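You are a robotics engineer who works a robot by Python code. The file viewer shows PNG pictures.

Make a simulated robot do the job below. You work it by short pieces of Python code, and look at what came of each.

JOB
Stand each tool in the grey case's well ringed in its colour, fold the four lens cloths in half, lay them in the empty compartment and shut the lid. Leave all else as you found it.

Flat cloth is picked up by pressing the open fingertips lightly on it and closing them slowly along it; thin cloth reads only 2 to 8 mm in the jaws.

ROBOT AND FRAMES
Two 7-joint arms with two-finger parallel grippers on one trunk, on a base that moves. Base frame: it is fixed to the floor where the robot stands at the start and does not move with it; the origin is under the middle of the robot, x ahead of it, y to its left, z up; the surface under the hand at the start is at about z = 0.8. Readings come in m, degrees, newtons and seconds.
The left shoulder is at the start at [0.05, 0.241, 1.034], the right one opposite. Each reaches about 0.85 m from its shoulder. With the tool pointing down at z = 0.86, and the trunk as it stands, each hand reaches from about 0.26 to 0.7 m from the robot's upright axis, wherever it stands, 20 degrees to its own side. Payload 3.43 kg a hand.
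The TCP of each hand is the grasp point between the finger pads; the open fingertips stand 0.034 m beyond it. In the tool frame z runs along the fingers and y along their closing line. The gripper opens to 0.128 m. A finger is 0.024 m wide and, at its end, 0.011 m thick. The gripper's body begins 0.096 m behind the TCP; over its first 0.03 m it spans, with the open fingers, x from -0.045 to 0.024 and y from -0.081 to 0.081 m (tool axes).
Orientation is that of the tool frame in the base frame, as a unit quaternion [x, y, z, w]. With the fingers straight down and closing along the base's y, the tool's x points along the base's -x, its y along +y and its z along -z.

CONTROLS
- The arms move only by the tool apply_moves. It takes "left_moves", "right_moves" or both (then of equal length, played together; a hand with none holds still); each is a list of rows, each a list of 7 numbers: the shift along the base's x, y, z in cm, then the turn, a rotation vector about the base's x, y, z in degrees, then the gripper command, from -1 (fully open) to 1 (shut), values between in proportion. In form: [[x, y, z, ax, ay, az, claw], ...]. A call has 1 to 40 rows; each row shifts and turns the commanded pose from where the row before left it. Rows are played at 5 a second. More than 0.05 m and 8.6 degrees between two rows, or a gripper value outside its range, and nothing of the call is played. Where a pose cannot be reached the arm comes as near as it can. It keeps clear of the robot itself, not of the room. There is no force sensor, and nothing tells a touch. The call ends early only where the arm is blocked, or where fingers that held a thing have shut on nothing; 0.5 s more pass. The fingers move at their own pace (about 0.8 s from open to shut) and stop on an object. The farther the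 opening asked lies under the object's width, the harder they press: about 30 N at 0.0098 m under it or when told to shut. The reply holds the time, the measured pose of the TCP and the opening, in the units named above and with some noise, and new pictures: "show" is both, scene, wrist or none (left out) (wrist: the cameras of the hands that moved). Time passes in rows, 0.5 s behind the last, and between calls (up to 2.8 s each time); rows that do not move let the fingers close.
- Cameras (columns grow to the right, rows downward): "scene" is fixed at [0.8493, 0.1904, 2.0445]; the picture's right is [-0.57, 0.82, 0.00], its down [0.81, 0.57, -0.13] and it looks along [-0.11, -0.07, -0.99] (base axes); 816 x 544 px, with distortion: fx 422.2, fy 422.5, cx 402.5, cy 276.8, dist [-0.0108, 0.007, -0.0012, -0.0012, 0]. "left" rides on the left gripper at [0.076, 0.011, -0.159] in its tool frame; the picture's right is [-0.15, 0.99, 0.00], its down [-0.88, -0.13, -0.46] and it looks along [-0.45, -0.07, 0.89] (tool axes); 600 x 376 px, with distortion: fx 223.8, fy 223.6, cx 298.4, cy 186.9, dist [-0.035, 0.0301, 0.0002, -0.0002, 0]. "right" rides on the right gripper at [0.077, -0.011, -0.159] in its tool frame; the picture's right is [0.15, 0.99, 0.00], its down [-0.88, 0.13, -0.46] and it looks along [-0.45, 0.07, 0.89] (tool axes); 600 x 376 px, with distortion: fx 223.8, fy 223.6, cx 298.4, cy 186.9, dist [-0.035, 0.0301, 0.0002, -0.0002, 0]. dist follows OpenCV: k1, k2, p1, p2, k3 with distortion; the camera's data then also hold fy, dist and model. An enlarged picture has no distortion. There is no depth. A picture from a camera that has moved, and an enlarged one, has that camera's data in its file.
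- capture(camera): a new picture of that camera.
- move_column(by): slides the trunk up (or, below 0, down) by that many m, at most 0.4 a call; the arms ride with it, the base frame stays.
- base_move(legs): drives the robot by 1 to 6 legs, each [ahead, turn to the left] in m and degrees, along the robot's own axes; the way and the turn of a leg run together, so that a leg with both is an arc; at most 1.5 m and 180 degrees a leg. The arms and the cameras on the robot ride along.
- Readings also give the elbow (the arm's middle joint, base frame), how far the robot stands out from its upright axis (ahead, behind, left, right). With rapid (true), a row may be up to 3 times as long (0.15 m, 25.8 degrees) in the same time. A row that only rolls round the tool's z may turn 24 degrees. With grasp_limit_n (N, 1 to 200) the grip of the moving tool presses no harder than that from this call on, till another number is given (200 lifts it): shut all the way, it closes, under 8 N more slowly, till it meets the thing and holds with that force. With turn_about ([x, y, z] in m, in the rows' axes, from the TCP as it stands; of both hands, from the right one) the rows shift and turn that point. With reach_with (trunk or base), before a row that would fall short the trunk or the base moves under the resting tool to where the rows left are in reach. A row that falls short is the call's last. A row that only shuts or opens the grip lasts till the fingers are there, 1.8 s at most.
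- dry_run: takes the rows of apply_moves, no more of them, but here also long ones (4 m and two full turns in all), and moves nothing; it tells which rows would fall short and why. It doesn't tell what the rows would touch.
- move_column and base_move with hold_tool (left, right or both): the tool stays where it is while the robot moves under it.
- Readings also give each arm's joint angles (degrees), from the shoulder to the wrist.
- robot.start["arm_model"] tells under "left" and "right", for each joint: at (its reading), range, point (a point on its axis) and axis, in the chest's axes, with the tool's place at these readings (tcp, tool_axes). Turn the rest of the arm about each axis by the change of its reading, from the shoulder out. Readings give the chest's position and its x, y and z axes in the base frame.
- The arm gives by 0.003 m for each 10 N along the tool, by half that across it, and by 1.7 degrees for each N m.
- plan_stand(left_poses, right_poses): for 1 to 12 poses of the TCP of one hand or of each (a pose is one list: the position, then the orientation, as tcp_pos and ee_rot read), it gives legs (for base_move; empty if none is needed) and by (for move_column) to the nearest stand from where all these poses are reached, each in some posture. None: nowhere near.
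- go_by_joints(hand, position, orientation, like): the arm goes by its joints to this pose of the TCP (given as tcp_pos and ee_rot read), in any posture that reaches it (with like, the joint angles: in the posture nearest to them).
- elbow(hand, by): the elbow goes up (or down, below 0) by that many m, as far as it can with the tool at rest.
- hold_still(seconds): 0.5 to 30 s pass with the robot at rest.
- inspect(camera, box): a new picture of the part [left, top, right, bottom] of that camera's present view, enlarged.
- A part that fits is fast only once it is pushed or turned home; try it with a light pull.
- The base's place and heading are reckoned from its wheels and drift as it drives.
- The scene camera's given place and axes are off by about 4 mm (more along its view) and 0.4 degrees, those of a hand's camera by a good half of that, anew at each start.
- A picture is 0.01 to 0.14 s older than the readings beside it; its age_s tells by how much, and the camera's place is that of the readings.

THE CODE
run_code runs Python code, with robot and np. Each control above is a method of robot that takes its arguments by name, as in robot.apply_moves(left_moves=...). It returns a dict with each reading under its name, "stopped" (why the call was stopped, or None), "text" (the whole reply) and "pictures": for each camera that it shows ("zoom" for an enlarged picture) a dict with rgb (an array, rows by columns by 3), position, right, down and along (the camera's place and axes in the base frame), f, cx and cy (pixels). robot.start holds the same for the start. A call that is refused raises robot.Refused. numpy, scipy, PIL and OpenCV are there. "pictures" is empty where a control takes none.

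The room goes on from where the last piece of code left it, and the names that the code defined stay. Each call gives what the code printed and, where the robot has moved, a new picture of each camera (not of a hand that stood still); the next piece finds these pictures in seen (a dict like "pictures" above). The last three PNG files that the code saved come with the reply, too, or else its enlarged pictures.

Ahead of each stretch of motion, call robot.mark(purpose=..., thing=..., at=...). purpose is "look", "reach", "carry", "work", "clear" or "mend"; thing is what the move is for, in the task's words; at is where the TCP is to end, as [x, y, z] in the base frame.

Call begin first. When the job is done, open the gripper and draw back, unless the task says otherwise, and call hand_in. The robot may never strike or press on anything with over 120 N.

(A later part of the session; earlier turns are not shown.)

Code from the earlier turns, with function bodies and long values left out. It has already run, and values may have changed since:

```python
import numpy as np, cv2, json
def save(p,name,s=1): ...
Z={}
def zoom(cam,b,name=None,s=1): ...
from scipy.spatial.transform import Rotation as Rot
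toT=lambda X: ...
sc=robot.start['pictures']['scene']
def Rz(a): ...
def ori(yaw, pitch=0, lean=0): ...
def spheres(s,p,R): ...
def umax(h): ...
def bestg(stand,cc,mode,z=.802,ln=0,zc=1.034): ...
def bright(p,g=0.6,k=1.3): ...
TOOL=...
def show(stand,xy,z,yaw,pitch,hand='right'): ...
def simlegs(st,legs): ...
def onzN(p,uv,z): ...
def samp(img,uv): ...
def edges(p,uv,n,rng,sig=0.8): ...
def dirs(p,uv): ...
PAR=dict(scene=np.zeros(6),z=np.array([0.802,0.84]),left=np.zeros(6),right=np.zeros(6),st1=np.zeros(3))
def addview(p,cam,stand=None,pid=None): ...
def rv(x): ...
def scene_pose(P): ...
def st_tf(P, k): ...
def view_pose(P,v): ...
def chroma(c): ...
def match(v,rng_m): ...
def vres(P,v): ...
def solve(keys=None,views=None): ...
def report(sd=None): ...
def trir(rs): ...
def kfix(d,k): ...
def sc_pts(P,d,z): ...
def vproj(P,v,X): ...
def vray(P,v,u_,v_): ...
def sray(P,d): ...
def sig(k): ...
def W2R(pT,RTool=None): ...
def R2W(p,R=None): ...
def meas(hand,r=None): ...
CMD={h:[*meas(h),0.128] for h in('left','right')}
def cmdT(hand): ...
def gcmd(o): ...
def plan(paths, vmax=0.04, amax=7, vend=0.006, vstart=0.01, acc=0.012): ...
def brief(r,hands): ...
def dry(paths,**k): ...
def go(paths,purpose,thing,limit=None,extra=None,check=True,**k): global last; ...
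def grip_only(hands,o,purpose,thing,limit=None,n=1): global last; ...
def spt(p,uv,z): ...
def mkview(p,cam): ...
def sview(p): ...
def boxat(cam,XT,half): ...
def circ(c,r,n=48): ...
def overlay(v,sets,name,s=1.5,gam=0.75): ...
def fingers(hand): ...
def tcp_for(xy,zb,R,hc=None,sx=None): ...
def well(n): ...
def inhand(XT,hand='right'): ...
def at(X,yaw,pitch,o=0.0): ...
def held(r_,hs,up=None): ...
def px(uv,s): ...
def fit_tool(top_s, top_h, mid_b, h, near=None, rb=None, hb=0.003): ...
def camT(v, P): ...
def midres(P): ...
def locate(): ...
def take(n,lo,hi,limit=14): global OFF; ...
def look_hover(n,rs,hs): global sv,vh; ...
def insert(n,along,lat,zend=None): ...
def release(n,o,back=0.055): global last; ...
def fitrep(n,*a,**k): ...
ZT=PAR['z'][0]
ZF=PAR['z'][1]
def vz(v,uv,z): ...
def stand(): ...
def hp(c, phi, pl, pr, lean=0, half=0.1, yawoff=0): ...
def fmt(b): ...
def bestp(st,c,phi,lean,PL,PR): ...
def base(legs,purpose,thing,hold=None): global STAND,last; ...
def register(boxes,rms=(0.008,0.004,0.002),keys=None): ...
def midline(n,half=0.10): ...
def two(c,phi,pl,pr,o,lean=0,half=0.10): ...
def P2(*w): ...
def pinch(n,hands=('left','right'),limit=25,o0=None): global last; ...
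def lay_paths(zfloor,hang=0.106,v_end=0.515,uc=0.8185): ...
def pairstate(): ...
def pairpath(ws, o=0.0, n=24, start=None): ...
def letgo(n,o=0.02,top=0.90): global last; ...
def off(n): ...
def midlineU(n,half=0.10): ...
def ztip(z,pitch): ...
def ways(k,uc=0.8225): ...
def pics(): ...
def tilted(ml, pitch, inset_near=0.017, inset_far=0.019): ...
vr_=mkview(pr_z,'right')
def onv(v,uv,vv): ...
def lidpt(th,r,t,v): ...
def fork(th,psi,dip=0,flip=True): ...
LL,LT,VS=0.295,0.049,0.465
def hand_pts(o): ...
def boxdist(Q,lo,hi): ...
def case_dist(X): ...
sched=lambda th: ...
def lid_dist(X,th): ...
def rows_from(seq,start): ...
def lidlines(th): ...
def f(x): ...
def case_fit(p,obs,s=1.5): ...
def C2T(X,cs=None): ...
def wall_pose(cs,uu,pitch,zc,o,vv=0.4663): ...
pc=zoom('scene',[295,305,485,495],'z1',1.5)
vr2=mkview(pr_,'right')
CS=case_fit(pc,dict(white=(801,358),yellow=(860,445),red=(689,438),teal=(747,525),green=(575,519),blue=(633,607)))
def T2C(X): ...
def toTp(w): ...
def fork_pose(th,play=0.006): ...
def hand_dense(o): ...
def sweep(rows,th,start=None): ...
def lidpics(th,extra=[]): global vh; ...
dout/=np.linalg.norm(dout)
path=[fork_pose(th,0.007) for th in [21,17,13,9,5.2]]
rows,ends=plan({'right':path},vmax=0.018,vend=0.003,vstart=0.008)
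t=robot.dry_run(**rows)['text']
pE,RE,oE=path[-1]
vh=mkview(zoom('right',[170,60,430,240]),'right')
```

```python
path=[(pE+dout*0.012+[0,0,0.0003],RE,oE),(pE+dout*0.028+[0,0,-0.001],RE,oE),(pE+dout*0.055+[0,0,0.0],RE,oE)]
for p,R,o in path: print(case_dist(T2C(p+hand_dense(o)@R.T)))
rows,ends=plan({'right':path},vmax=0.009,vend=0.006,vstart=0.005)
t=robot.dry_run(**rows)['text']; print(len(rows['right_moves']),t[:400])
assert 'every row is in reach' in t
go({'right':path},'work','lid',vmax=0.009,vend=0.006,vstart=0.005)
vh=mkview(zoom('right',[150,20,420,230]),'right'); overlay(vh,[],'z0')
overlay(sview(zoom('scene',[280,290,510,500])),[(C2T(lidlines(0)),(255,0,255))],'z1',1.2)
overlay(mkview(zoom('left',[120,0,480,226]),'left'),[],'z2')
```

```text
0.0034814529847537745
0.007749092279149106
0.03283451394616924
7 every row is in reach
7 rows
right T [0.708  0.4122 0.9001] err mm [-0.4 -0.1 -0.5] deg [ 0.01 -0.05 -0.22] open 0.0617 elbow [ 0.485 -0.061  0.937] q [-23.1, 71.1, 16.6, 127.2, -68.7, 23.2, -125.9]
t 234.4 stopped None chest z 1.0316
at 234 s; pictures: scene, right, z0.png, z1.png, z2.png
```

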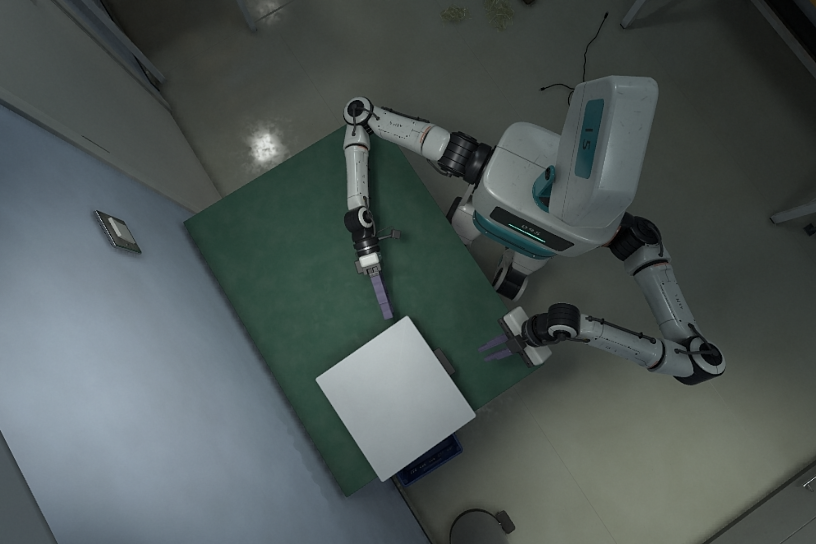

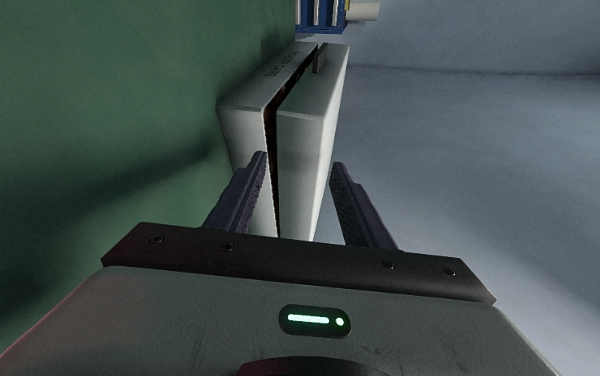

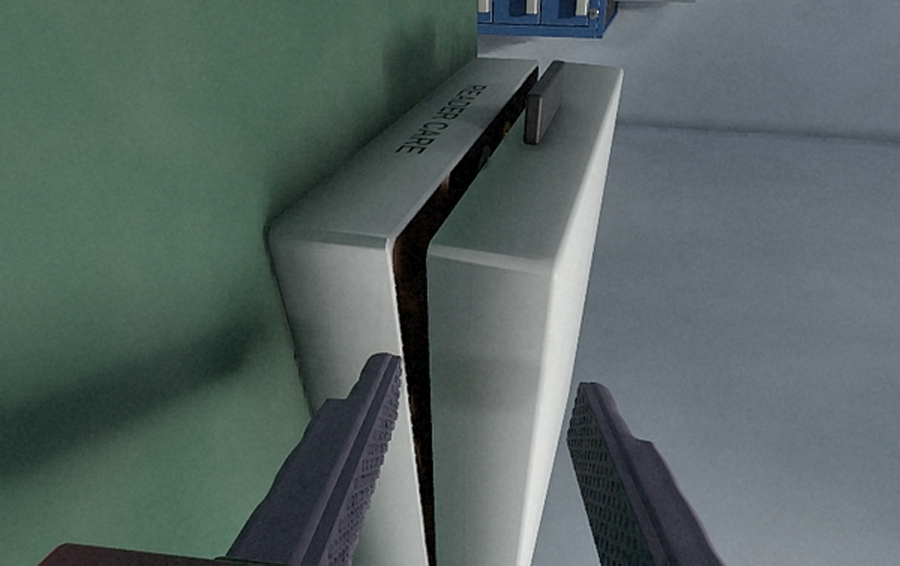

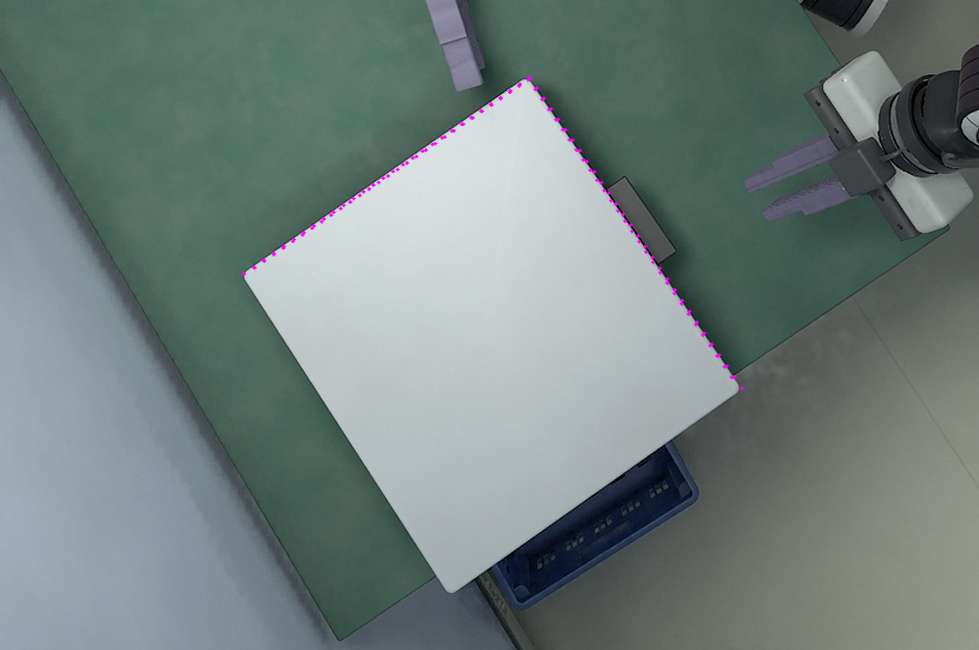

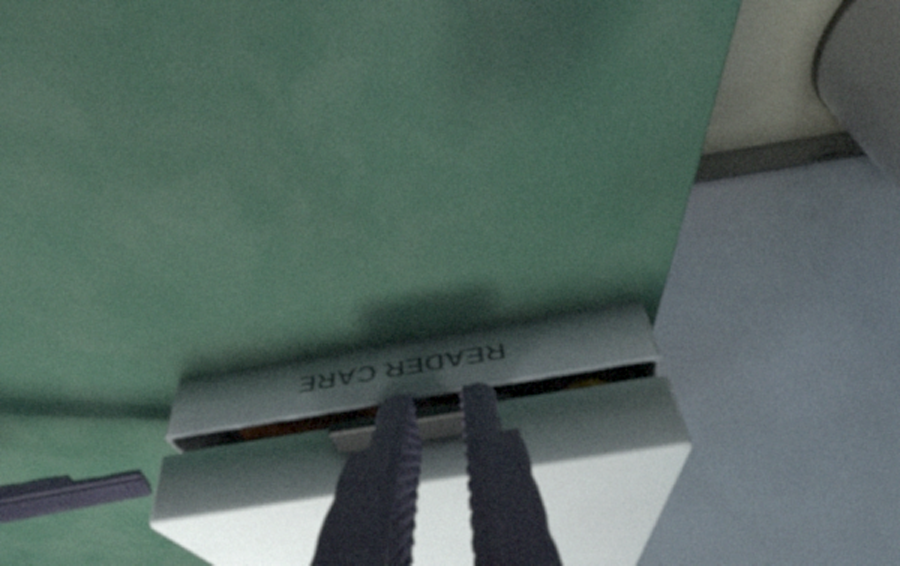

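```python
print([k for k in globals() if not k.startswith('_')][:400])
print(list(Z.keys()))
for th in [2.6]:
    vh=mkview(zoom('right',[230,30,370,230]),'right'); overlay(vh,[(C2T(lidlines(th)),(255,0,255))],'z0')
p=zoom('right',[255,40,335,130]); save(bright(p,0.45,1.3),'z1.png')
p=zoom('left',[170,130,400,200]); save(bright(p,0.45,1.3),'z2.png')
```

```text
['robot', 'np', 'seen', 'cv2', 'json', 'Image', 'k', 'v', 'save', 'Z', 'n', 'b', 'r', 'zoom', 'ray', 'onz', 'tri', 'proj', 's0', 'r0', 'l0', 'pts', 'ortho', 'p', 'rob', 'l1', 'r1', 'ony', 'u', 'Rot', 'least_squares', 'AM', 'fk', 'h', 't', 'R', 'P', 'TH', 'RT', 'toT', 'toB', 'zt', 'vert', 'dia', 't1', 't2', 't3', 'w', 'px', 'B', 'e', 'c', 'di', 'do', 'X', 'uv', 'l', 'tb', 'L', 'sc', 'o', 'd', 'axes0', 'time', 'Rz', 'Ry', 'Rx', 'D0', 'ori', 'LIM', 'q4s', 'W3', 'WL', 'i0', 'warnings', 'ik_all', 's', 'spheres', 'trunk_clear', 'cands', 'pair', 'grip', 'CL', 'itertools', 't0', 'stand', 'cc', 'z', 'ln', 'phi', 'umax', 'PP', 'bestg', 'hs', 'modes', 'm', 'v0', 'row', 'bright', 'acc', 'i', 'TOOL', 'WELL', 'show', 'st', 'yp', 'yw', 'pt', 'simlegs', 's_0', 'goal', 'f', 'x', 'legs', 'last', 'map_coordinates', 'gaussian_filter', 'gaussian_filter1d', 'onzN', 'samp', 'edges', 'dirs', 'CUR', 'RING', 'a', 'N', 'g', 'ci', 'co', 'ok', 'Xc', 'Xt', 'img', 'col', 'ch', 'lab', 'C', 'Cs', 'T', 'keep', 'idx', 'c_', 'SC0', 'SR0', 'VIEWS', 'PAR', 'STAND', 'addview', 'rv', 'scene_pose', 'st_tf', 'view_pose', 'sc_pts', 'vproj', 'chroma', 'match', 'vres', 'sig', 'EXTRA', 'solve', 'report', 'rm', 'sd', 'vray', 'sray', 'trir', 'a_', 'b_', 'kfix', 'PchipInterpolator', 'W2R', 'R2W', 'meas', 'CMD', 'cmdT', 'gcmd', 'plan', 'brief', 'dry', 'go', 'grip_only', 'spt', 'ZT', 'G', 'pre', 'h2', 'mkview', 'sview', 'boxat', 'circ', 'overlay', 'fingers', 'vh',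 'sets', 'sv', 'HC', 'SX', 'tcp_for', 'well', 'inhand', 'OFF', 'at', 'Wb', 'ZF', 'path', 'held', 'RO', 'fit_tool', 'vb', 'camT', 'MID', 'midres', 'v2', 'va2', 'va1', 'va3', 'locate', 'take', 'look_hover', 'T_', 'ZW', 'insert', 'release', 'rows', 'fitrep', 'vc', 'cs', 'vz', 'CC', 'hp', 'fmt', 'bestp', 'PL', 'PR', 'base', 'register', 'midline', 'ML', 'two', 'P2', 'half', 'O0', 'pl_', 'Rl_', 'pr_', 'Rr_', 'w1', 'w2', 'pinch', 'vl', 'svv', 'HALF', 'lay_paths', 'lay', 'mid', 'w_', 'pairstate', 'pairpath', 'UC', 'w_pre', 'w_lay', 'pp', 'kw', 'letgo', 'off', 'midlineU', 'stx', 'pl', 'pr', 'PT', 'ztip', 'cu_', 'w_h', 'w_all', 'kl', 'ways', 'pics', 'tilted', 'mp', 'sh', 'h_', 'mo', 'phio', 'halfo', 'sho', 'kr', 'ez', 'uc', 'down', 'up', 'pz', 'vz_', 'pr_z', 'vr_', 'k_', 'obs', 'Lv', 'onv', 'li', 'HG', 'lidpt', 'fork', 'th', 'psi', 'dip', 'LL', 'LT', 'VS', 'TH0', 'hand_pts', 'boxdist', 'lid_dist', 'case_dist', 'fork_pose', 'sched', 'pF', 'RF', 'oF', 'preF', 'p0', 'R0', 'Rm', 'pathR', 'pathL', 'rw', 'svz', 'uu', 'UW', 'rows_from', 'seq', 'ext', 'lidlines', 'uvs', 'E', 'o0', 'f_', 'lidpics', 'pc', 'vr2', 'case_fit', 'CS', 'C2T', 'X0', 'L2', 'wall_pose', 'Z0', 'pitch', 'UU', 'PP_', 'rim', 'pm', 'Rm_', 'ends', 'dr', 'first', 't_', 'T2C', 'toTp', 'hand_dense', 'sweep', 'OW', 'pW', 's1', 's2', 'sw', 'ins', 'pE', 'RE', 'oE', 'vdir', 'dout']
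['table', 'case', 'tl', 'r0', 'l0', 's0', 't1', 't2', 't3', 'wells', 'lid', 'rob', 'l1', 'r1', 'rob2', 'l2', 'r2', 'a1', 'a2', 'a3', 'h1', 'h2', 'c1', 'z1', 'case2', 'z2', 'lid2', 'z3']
at 234 s; pictures: z0.png, z1.png, z2.png
```

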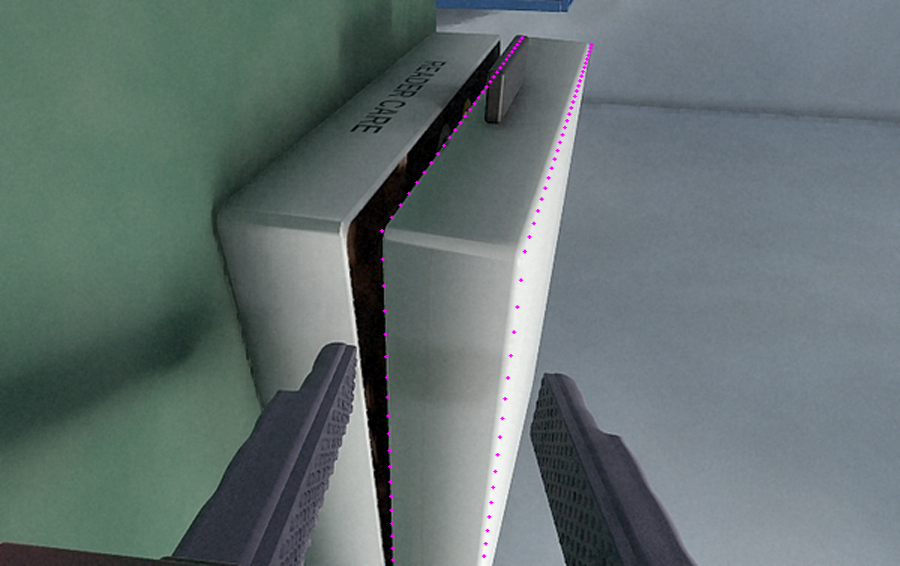

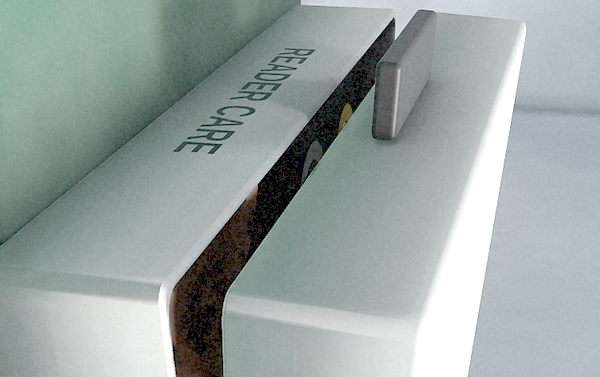

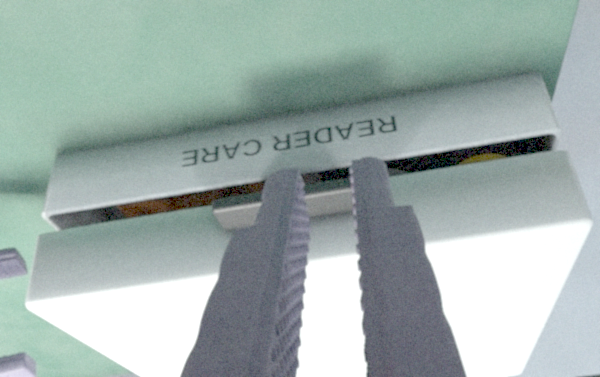

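```python
L_=[]
for k_,v_ in list(globals().items()):
    if isinstance(v_,dict) and not k_.startswith('_'):
        p_=v_.get('p') if isinstance(v_.get('p'),dict) else (v_ if 'rgb' in v_ else None)
        if p_ is not None and 'rgb' in p_: L_.append((k_,p_)); print(k_,p_['rgb'].shape,np.round(p_['position'],3),round(p_['f']),v_.get('cam'),v_.get('pid'))
ims=[]
for k_,p_ in L_:
    im=cv2.resize(p_['rgb'],(300,190)).copy(); cv2.putText(im,k_,(5,20),0,0.7,(255,255,0),2); ims.append(im)
while len(ims)%6: ims.append(np.zeros_like(ims[0]))
save(np.vstack([np.hstack(ims[i:i+6]) for i in range(0,len(ims),6)]),'z0.png')
```

```text
v (377, 600, 3) [0.708 0.203 1.018] 321 left pl93.8
s0 (542, 816, 3) [0.849 0.19  2.045] 815 None None
r0 (377, 600, 3) [ 0.342 -0.151  1.371] 397 None None
l0 (377, 600, 3) [0.316 0.211 1.304] 405 None None
p (377, 600, 3) [0.625 0.463 1.07 ] 579 None None
rob (542, 816, 3) [0.849 0.19  2.045] 1141 None None
l1 (377, 600, 3) [0.316 0.211 1.304] 333 None None
r1 (377, 600, 3) [ 0.342 -0.151  1.371] 439 None None
t1 (542, 816, 3) [0.849 0.19  2.045] 3517 None None
t2 (542, 816, 3) [0.849 0.19  2.045] 4152 None None
t3 (542, 816, 3) [0.849 0.19  2.045] 4152 None None
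w (542, 816, 3) [0.849 0.19  2.045] 2273 None None
tb (542, 816, 3) [0.849 0.19  2.045] 502 None None
sc (544, 816, 3) [0.849 0.19  2.045] 422 None None
h2 (377, 600, 3) [ 0.843 -0.063  0.976] 642 None None
vh (377, 600, 3) [0.656 0.027 0.932] 417 right pr234.4
sv (542, 816, 3) [0.849 0.19  2.045] 2842 scene None
vb (377, 600, 3) [0.944 0.272 0.97 ] 521 right pr16.9
v2 (377, 600, 3) [ 0.843 -0.063  0.976] 642 right pr9.9
va2 (377, 600, 3) [0.676 0.149 1.37 ] 397 right pr6.3
va1 (377, 600, 3) [0.676 0.149 1.37 ] 397 right pr6.3
va3 (377, 600, 3) [0.62  0.507 1.304] 398 left pl6.3
vc (377, 600, 3) [0.764 0.269 1.044] 334 right pr87.6
cs (542, 816, 3) [0.849 0.19  2.045] 1198 scene None
pl_ (542, 816, 3) [0.849 0.19  2.045] 1306 None None
pr_ (377, 600, 3) [ 0.912 -0.005  1.189] 347 None None
vl (377, 600, 3) [0.706 0.203 1.134] 417 left pl101.1
svv (542, 816, 3) [0.849 0.19  2.045] 1525 scene None
pz (542, 816, 3) [0.849 0.19  2.045] 2691 None None
vz_ (377, 600, 3) [0.672 0.304 1.109] 321 left pl192.9
pr_z (377, 600, 3) [0.879 0.239 1.107] 439 None None
vr_ (377, 600, 3) [0.879 0.239 1.107] 439 right pr192.9
Lv (542, 816, 3) [0.849 0.19  2.045] 1235 scene None
svz (542, 816, 3) [0.849 0.19  2.045] 2691 scene None
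pc (542, 816, 3) [0.849 0.19  2.045] 1198 None None
vr2 (377, 600, 3) [ 0.912 -0.005  1.189] 347 right pr220.9
L2 (542, 816, 3) [0.849 0.19  2.045] 1306 scene None
at 234 s; pictures: z0.png
```

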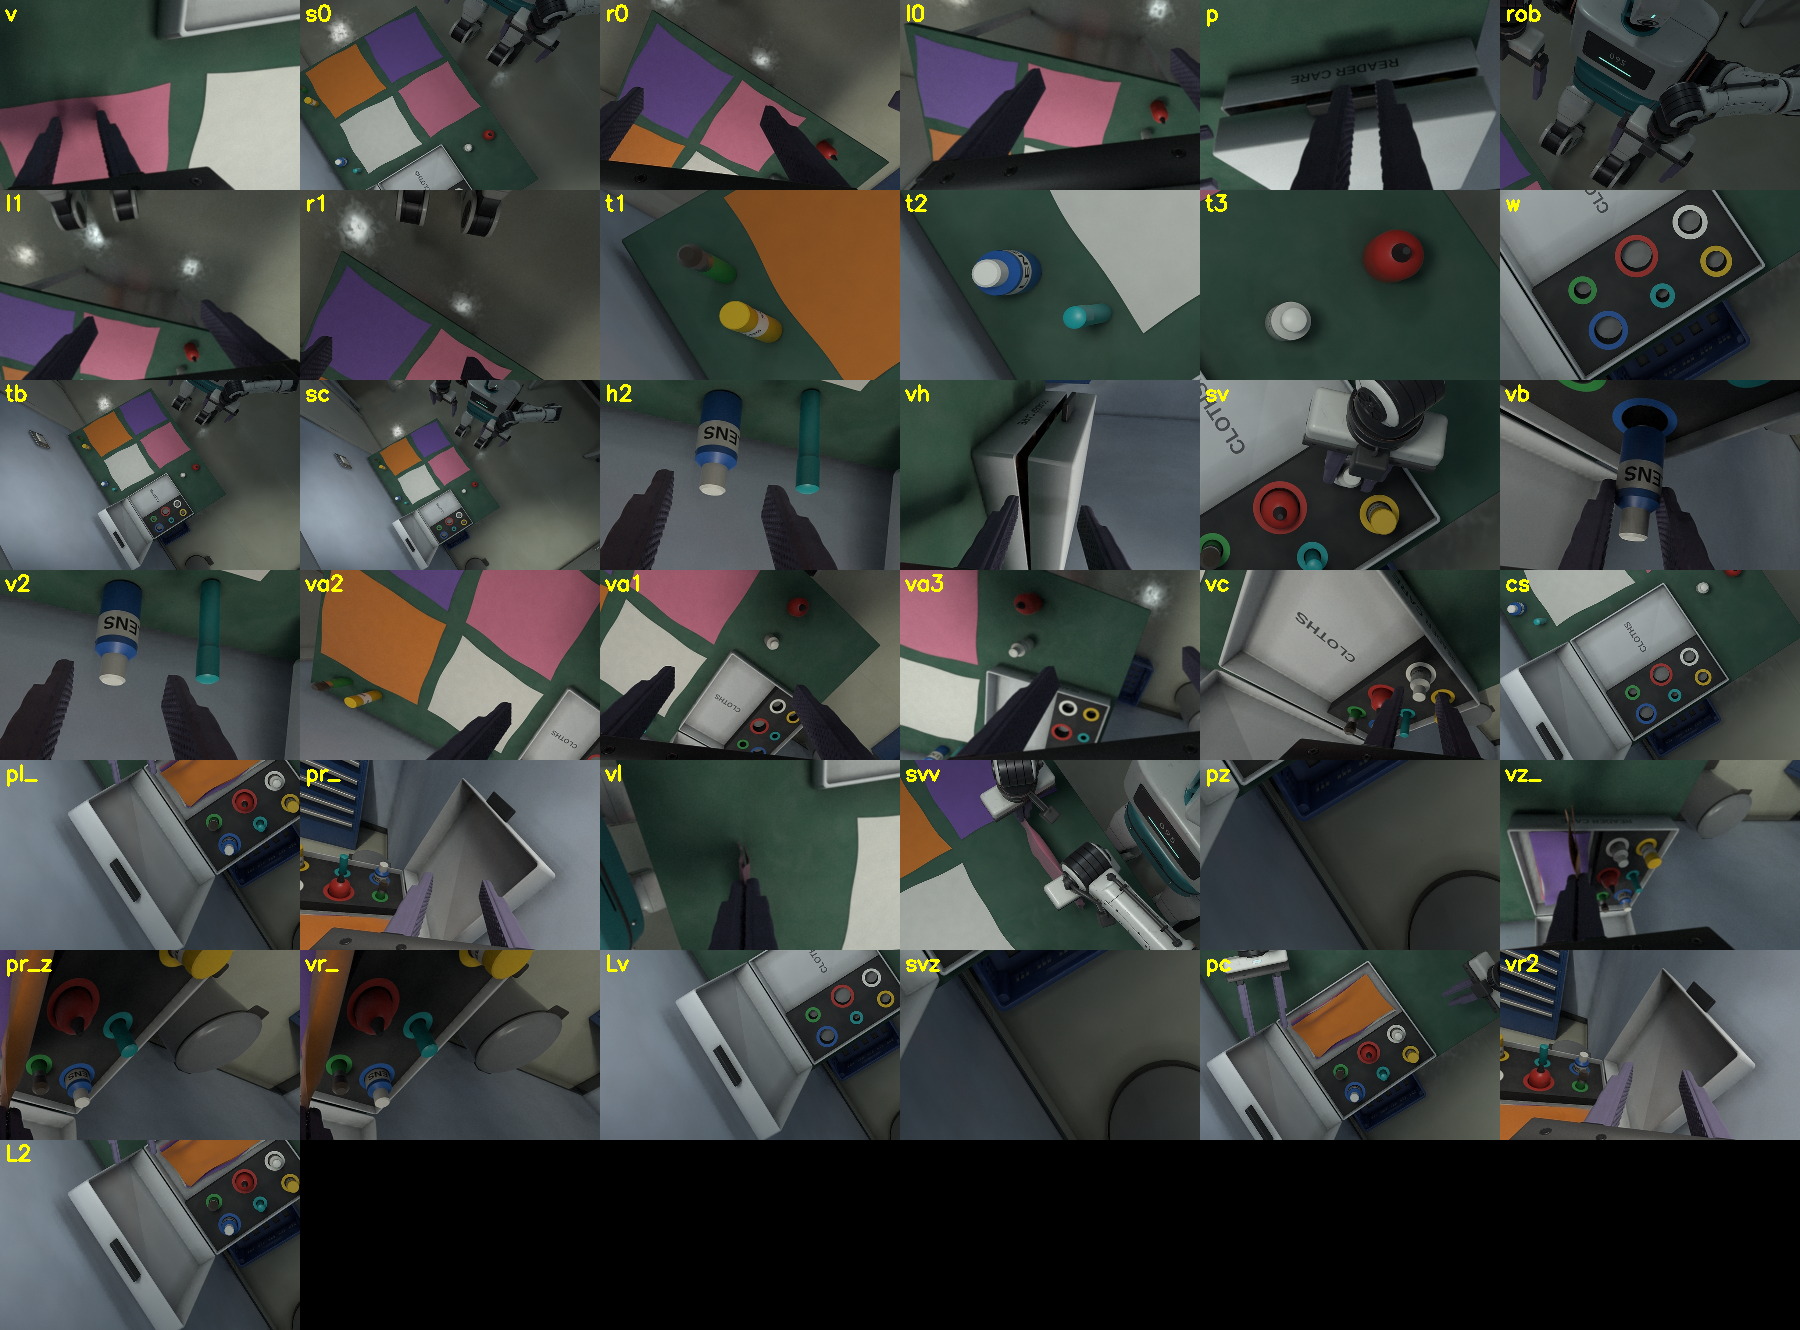

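```python
def crop(p,b,s,name,g=0.7):
    im=bright(p,g,1.2)[b[1]:b[3],b[0]:b[2]]; save(cv2.resize(im,None,fx=s,fy=s,interpolation=cv2.INTER_CUBIC),name+'.png')
crop(vr2['p'],[0,160,220,330],5,'z0')
crop(pc,[360,160,680,420],4,'z1')
crop(vr_['p'],[30,50,330,350],3.5,'z2')
```

```text
at 234 s; pictures: z0.png, z1.png, z2.png
```

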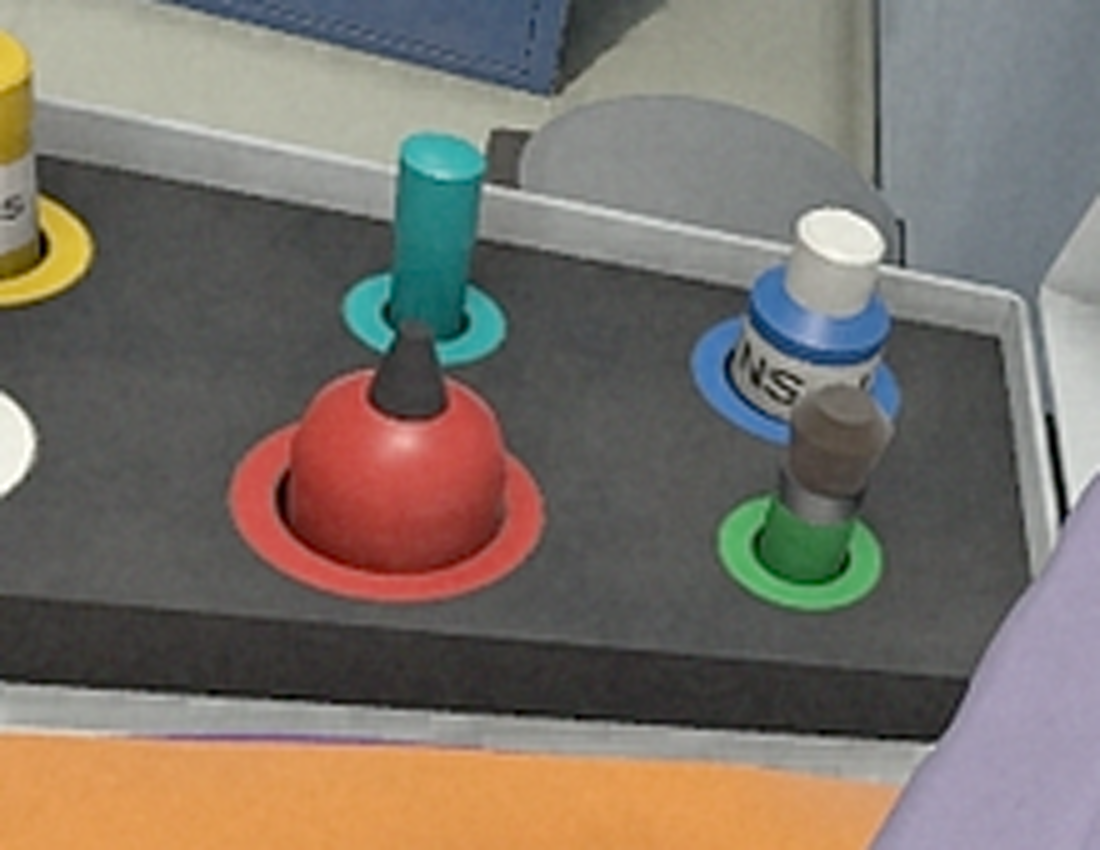

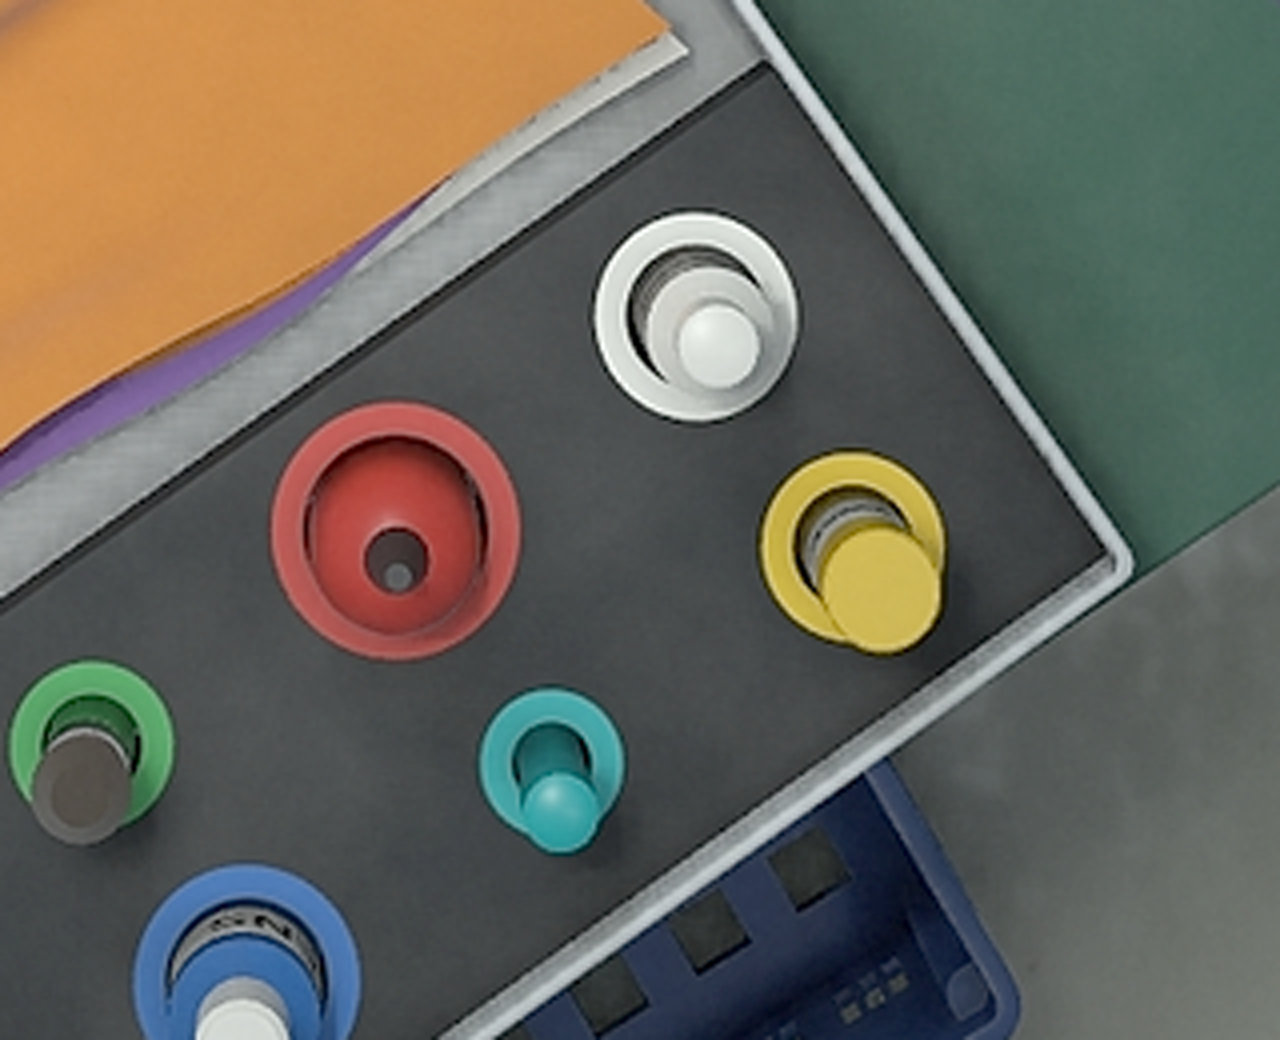

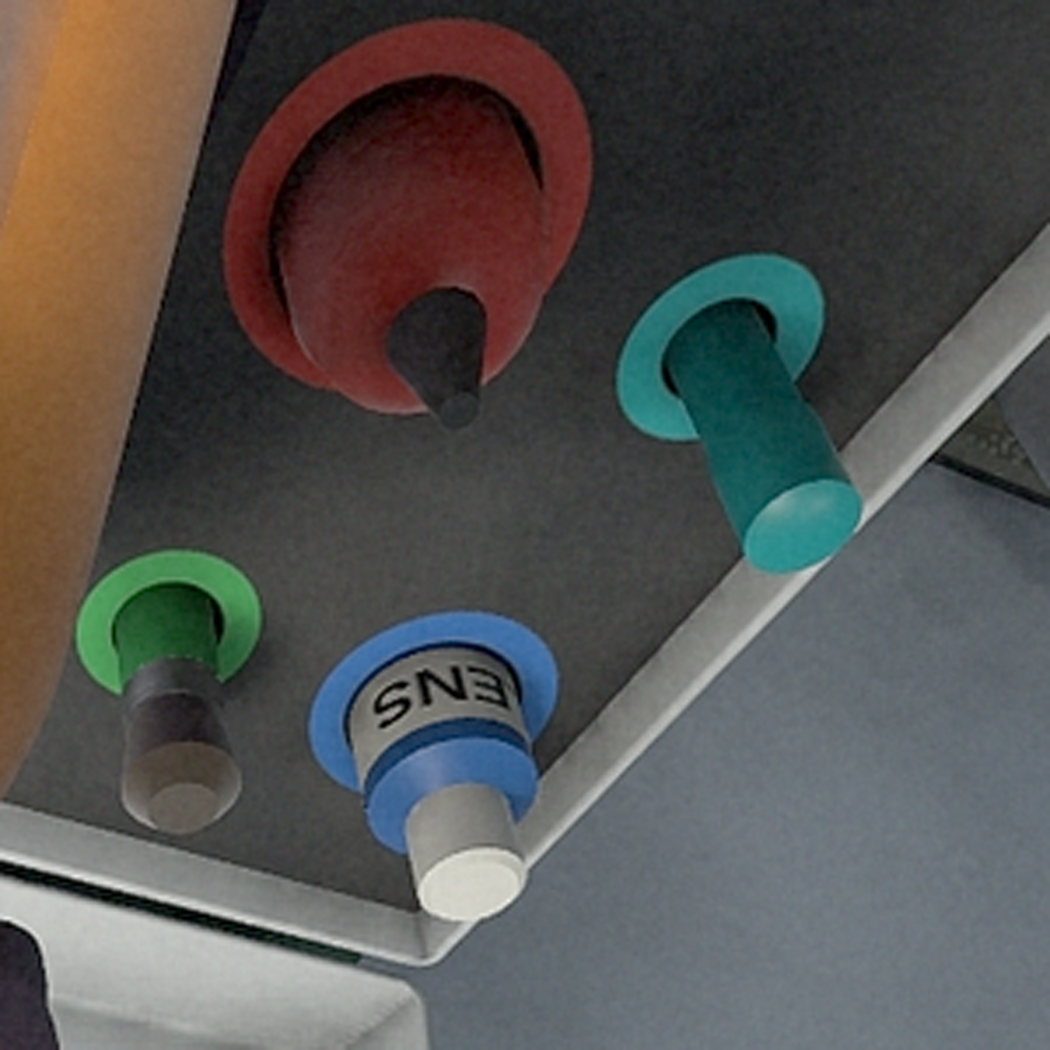

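```python
def cp(uv,b,s): return (np.array(uv)+0.5)/s-0.5+b
A={'teal':((425,320),(443,153),(552,763),(561,812)),'blue':((797,383),(841,236),(248,979),(241,1040)),'green':((800,551),(841,403),(92,743),(82,792)),'red':((387,507),(414,326),(396,531),(398,577))}
for n,(r1_,t1_,r2_,t2_) in A.items():
    Xr,e1=trir([vray(PAR,vr2,*cp(r1_,[0,160],5)),vray(PAR,sview(pc),*cp(r2_,[360,160],4))])
    Xt_,e2=trir([vray(PAR,vr2,*cp(t1_,[0,160],5)),vray(PAR,sview(pc),*cp(t2_,[360,160],4))])
    print(n,toT(Xr),toT(Xt_),'top over ring',round(Xt_[2]-Xr[2],4),'-> top z',round(Xt_[2]-Xr[2]+ZF,4),'tool height',round(TOOL[n][2]-ZT,4),'foot z',round(Xt_[2]-Xr[2]+ZF-(TOOL[n][2]-ZT),4),e1,e2)
# lid thickness, case height at the near side wall (plane v=VS in the case frame)
def onside(v,uv):
    o,d=vray(PAR,v,*uv); a=T2C(toT(o)); b=T2C(toT(o+d)); return a+(b-a)*(VS-a[1])/(b[1]-a[1])
vh=mkview(zoom('right',[200,85,350,180]),'right'); overlay(vh,[],'z0',2.5,0.6)
```

```text
teal [0.8081 0.7529 0.8327] [0.8083 0.7514 0.8878] top over ring 0.0551 -> top z 0.8895 tool height 0.0839 foot z 0.8056 [0.0011, 0.0011] [0.0008, 0.0008]
blue [0.8978 0.7556 0.8322] [0.8981 0.7539 0.8881] top over ring 0.0559 -> top z 0.8903 tool height 0.0832 foot z 0.8071 [0.0009, 0.0009] [0.0008, 0.0008]
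green [0.8998 0.6883 0.834 ] [0.899  0.6874 0.8888] top over ring 0.0548 -> top z 0.8892 tool height 0.0845 foot z 0.8047 [0.001, 0.001] [0.0012, 0.0012]
red [0.8099 0.6863 0.8318] [0.8113 0.6861 0.8899] top over ring 0.058 -> top z 0.8924 tool height 0.0862 foot z 0.8062 [0.0016, 0.0016] [0.001, 0.001]
at 234 s; pictures: z0.png
```

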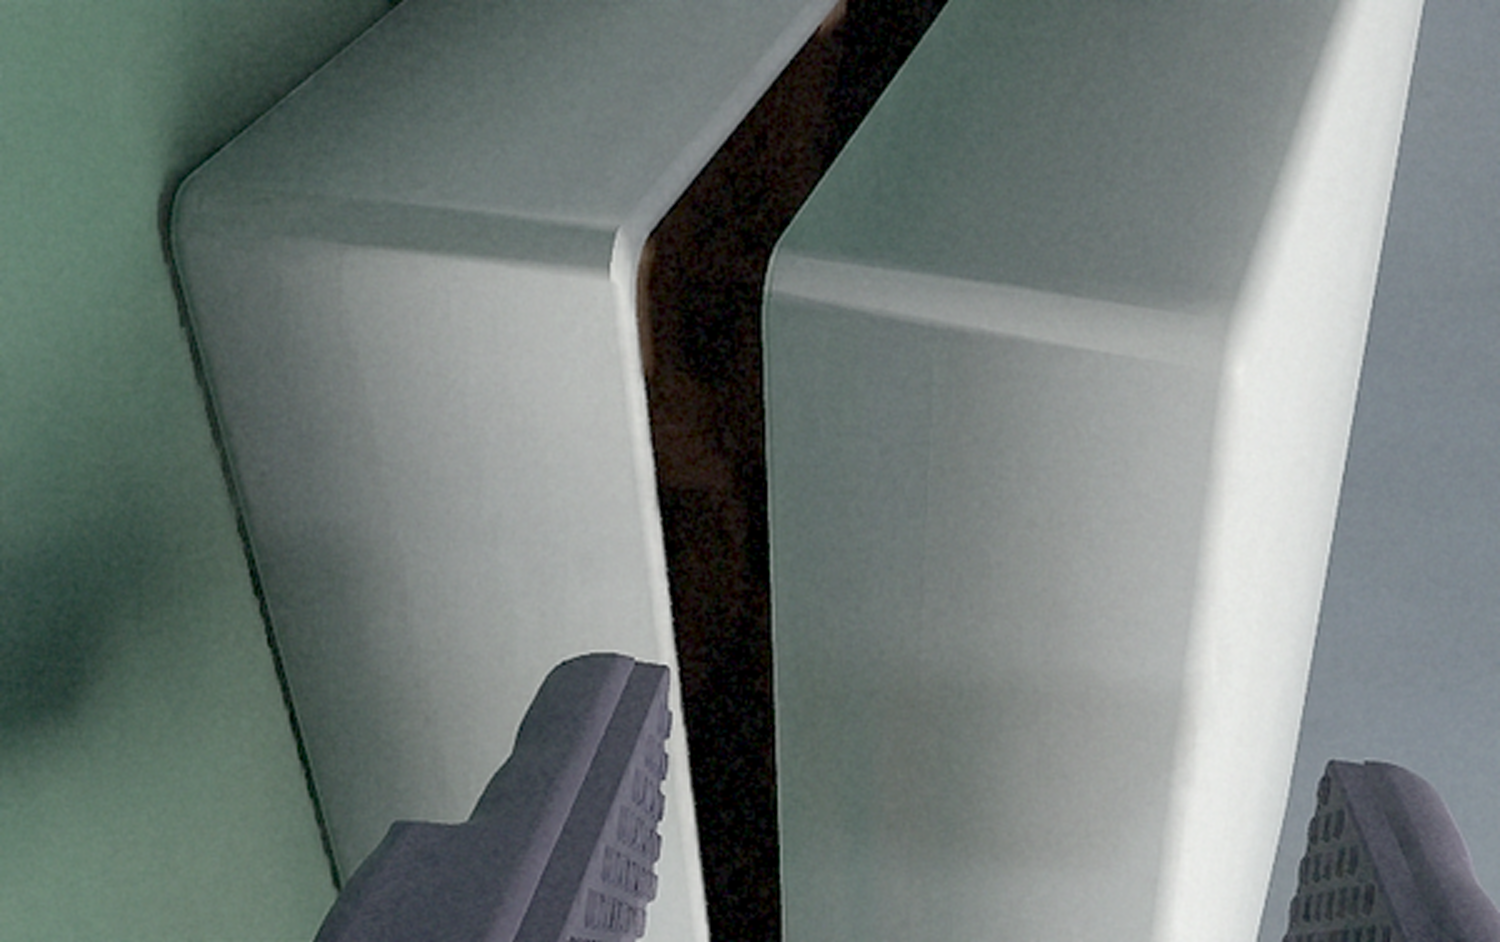

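```python
print([onside(vh,px(q,2.5)).round(4) for q in [(240,500),(635,500),(770,500),(1215,500)]])
oL=CMD['left'][2]; Rp=ori(0,12)
tip=(hand_dense(oL)@Rp.T); low=tip[tip[:,2].argmin()].copy(); low[1]=0; print('lowest point from TCP',low)
Cp=C2T(np.array([0.692,0.625,0.0]))
def press_pose(z): return (np.array([Cp[0],Cp[1],z])-low,Rp,oL)
wa=[(np.array([0.64,0.642,0.980]),ori(0,19),oL),(press_pose(0.932)[0]+[-0.004,0,0],ori(0,12.5),oL),press_pose(0.916)]
rows,ends=plan({'left':wa+[press_pose(0.885)]}); t=robot.dry_run(**rows)['text']; print(t[:300])
assert 'every row is in reach' in t
rows,ends=plan({'left':wa},vmax=0.035,vend=0.006)
p_,R_,o_=[np.copy(x) for x in CMD['left']]; cl=[]
for rw in rows['left_moves']:
    p_=p_+np.array(rw[:3])/100; R_=Rot.from_rotvec(rw[3:6],degrees=True).as_matrix()@R_; a_,b_=R2W(p_,R_); cl.append(lid_dist(T2C(a_+hand_dense(oL)@b_.T),2.7))
print(np.round(cl,4)); assert min(cl)>0.003
go({'left':wa},'reach','lid',vmax=0.035,vend=0.006)
go({'left':[press_pose(0.8915)]},'work','lid',vmax=0.005,vstart=0.004,vend=0.003)
vh=mkview(zoom('right',[230,30,370,230]),'right'); overlay(vh,[(C2T(lidlines(0)),(255,0,255))],'z0')
```

```text
[array([0.7032, 0.465 , 0.7995]), array([0.6971, 0.465 , 0.8468]), array([0.6952, 0.465 , 0.8619]), array([0.6892, 0.465 , 0.9081])]
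lowest point from TCP [-0.0047  0.     -0.0358]
every row is in reach
[0.0942 0.0755 0.0536 0.0396 0.0299 0.0244 0.0137 0.0054]
8 rows
left T [0.6975 0.6309 0.9513] err mm [ 0.6 -0.5 -0.5] deg [ 0.25 -0.14 -0.17] open 0.0168 elbow [0.375 0.745 1.132] q [108.9, -1.1, -92.4, 55.1, 101.5, -87.7, 26.2]
t 236.4 stopped None chest z 1.0326
5 rows
left T [0.696  0.6318 0.9344] err mm [-1.   0.3  7.1] deg [-0.12 -0.08 -0.07] open 0.0168 elbow [0.375 0.752 1.123] q [107.0, 0.0, -92.7, 57.2, 100.4, -86.2, 27.2]
t 237.7 stopped None chest z 1.0328
at 238 s; pictures: scene, left, z0.png
```

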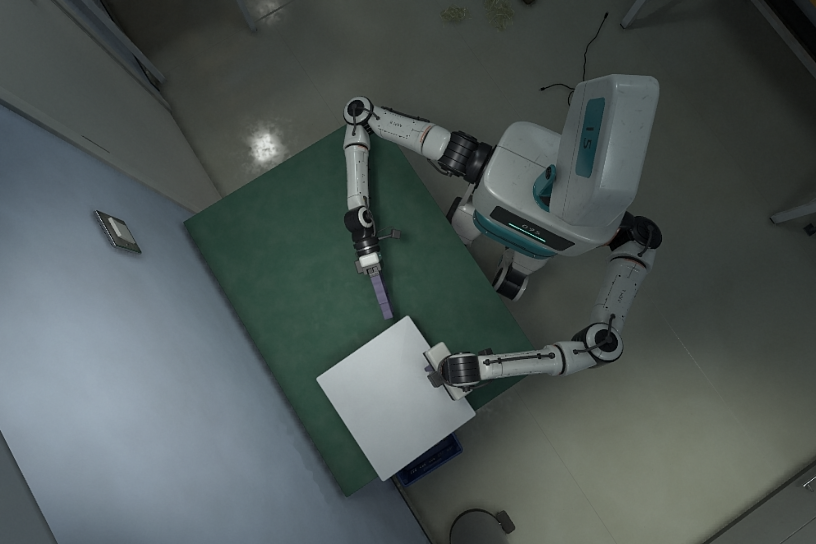

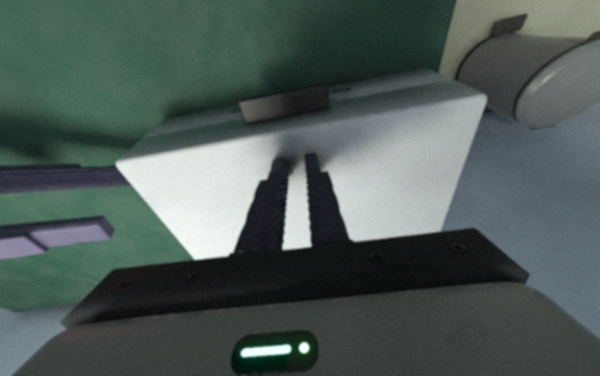

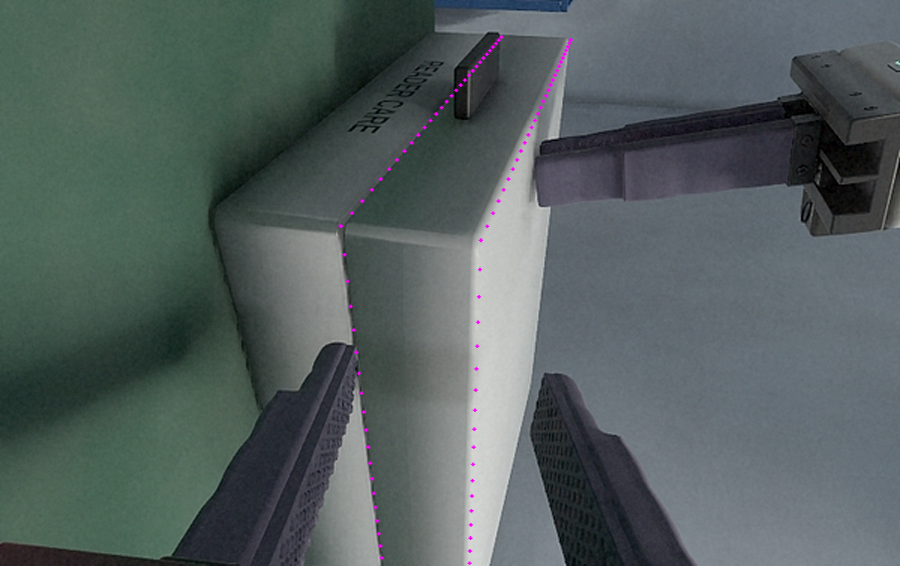

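```python
go({'left':[press_pose(0.905),(press_pose(0.935)[0]+[-0.008,0,0],Rp,0.04)]},'clear','lid',vmax=0.02,vstart=0.008,vend=0.012)
vh=mkview(zoom('right',[200,85,350,180]),'right'); overlay(vh,[],'z0',2.0,0.6)
overlay(mkview(zoom('right',[230,30,370,230]),'right'),[],'z1')
```

```text
3 rows
left T [0.6891 0.6314 0.9708] err mm [ 0.2 -0.1  0. ] deg [-0.05  0.16 -0.07] open 0.0398 elbow [0.369 0.747 1.142] q [111.0, -0.2, -91.8, 55.6, 103.4, -89.5, 26.3]
t 238.8 stopped None chest z 1.0319
at 239 s; pictures: scene, left, z0.png, z1.png
```

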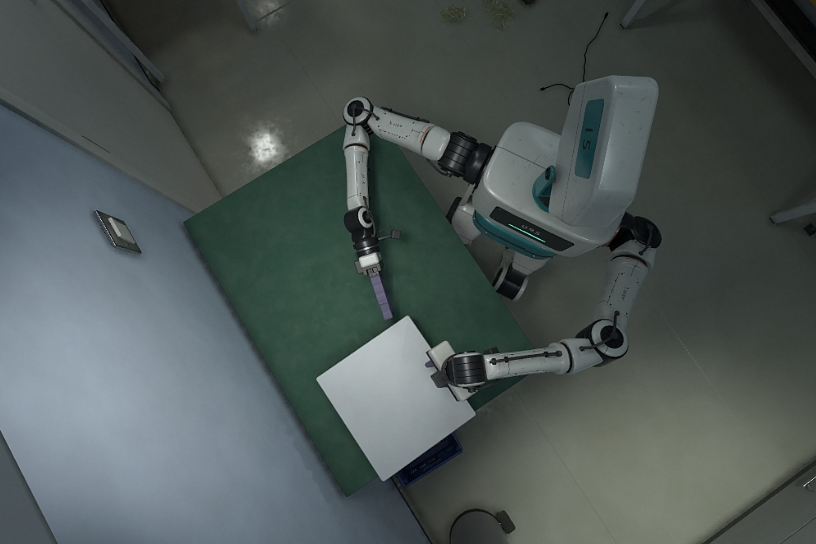

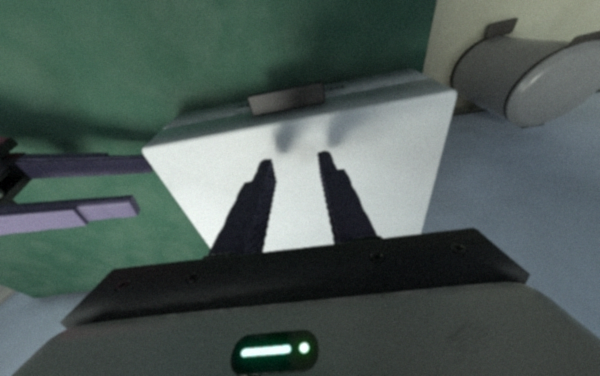

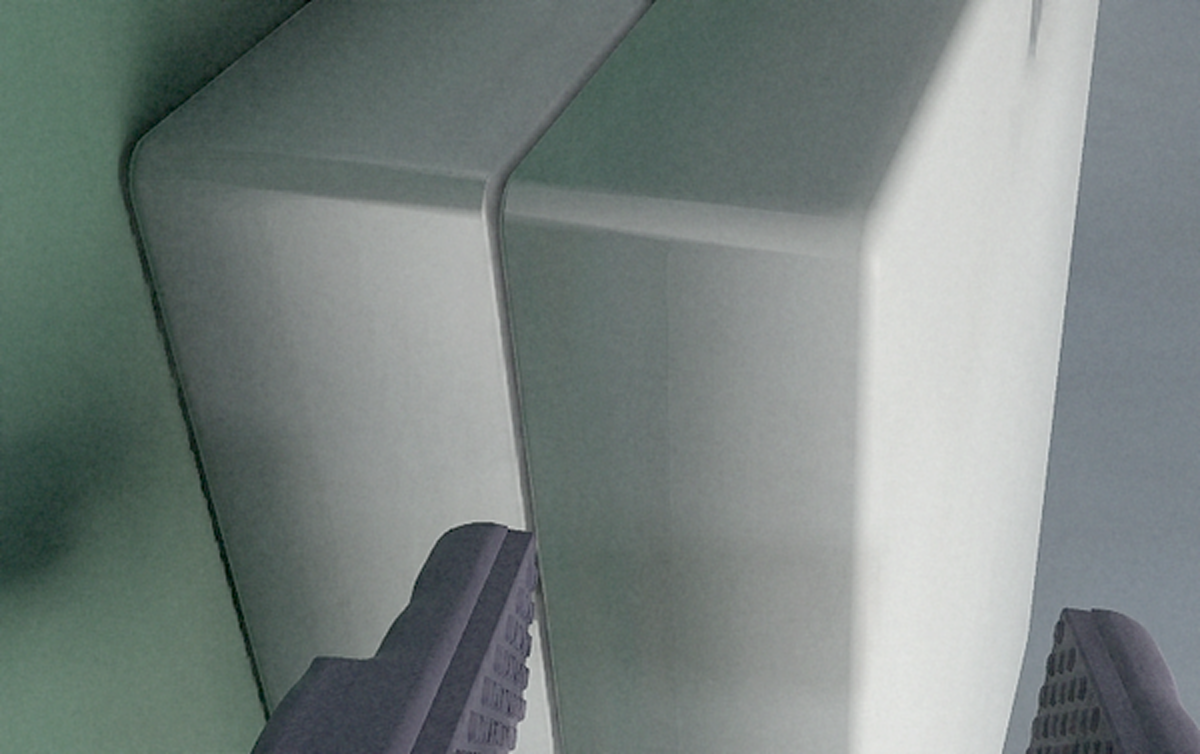

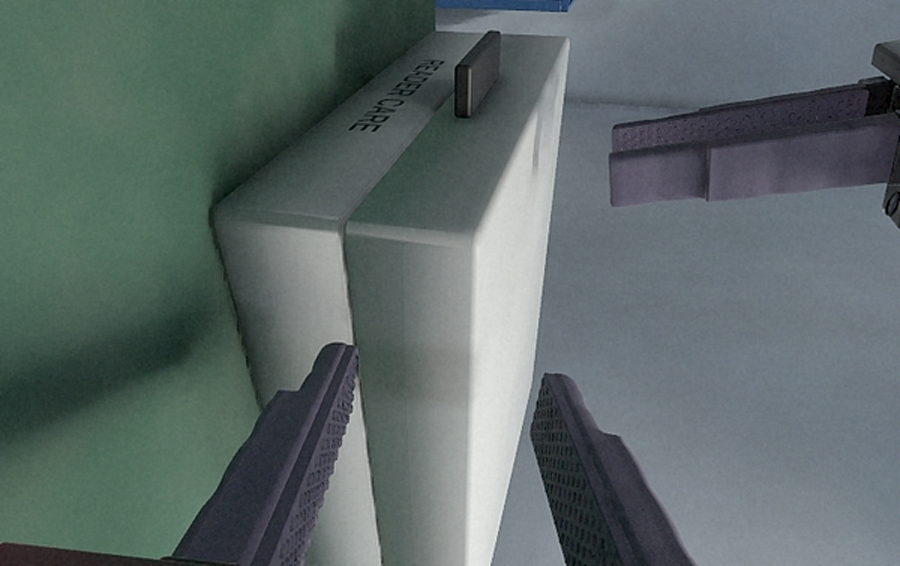

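```python
pr0,Rr0,or0=cmdT('right')
paths={'left':[(np.array([0.64,0.645,1.015]),ori(0,17),0.09),(np.array([0.57,0.665,1.05]),ori(0,25),0.128)],
       'right':[(pr0+[0.0,-0.03,0.05],Rr0,0.085),(pr0+[0.0,-0.075,0.115],Rot.from_rotvec(np.cross(Rr0[:,2],[0,0,-1])/np.linalg.norm(np.cross(Rr0[:,2],[0,0,-1]))*np.radians(15)).as_matrix()@Rr0,0.128)]}
rows,ends=plan(paths,vmax=0.03,vstart=0.012); t=robot.dry_run(**rows)['text']; print(t[:500])
assert 'every row is in reach' in t
go(paths,'clear','grey case',vmax=0.03,vstart=0.012)
overlay(sview(zoom('scene',[280,290,510,500])),[(C2T(lidlines(0)),(255,0,255))],'z1',1.2)
save(np.hstack([bright(sc,0.7,1.1),bright(robot.capture(camera='scene')['pictures']['scene'],0.7,1.1)]),'z2.png')
```

```text
every row is in reach
7 rows
left T [0.5707 0.6653 1.0499] err mm [ 0.7  0.3 -0.1] deg [-0.05  0.01  0.2 ] open 0.1281 elbow [0.252 0.852 1.179] q [121.1, 28.2, -85.4, 97.4, 103.4, -86.3, 42.6]
right T [0.7082 0.3375 1.0158] err mm [-0.1  0.3  0.2] deg [-0.   -0.17 -0.24] open 0.1281 elbow [ 0.495 -0.068  0.976] q [-26.7, 76.5, 55.6, 123.6, -65.5, 60.9, -103.9]
t 240.6 stopped None chest z 1.0312
at 241 s; pictures: scene, right, left, z1.png, z2.png
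```

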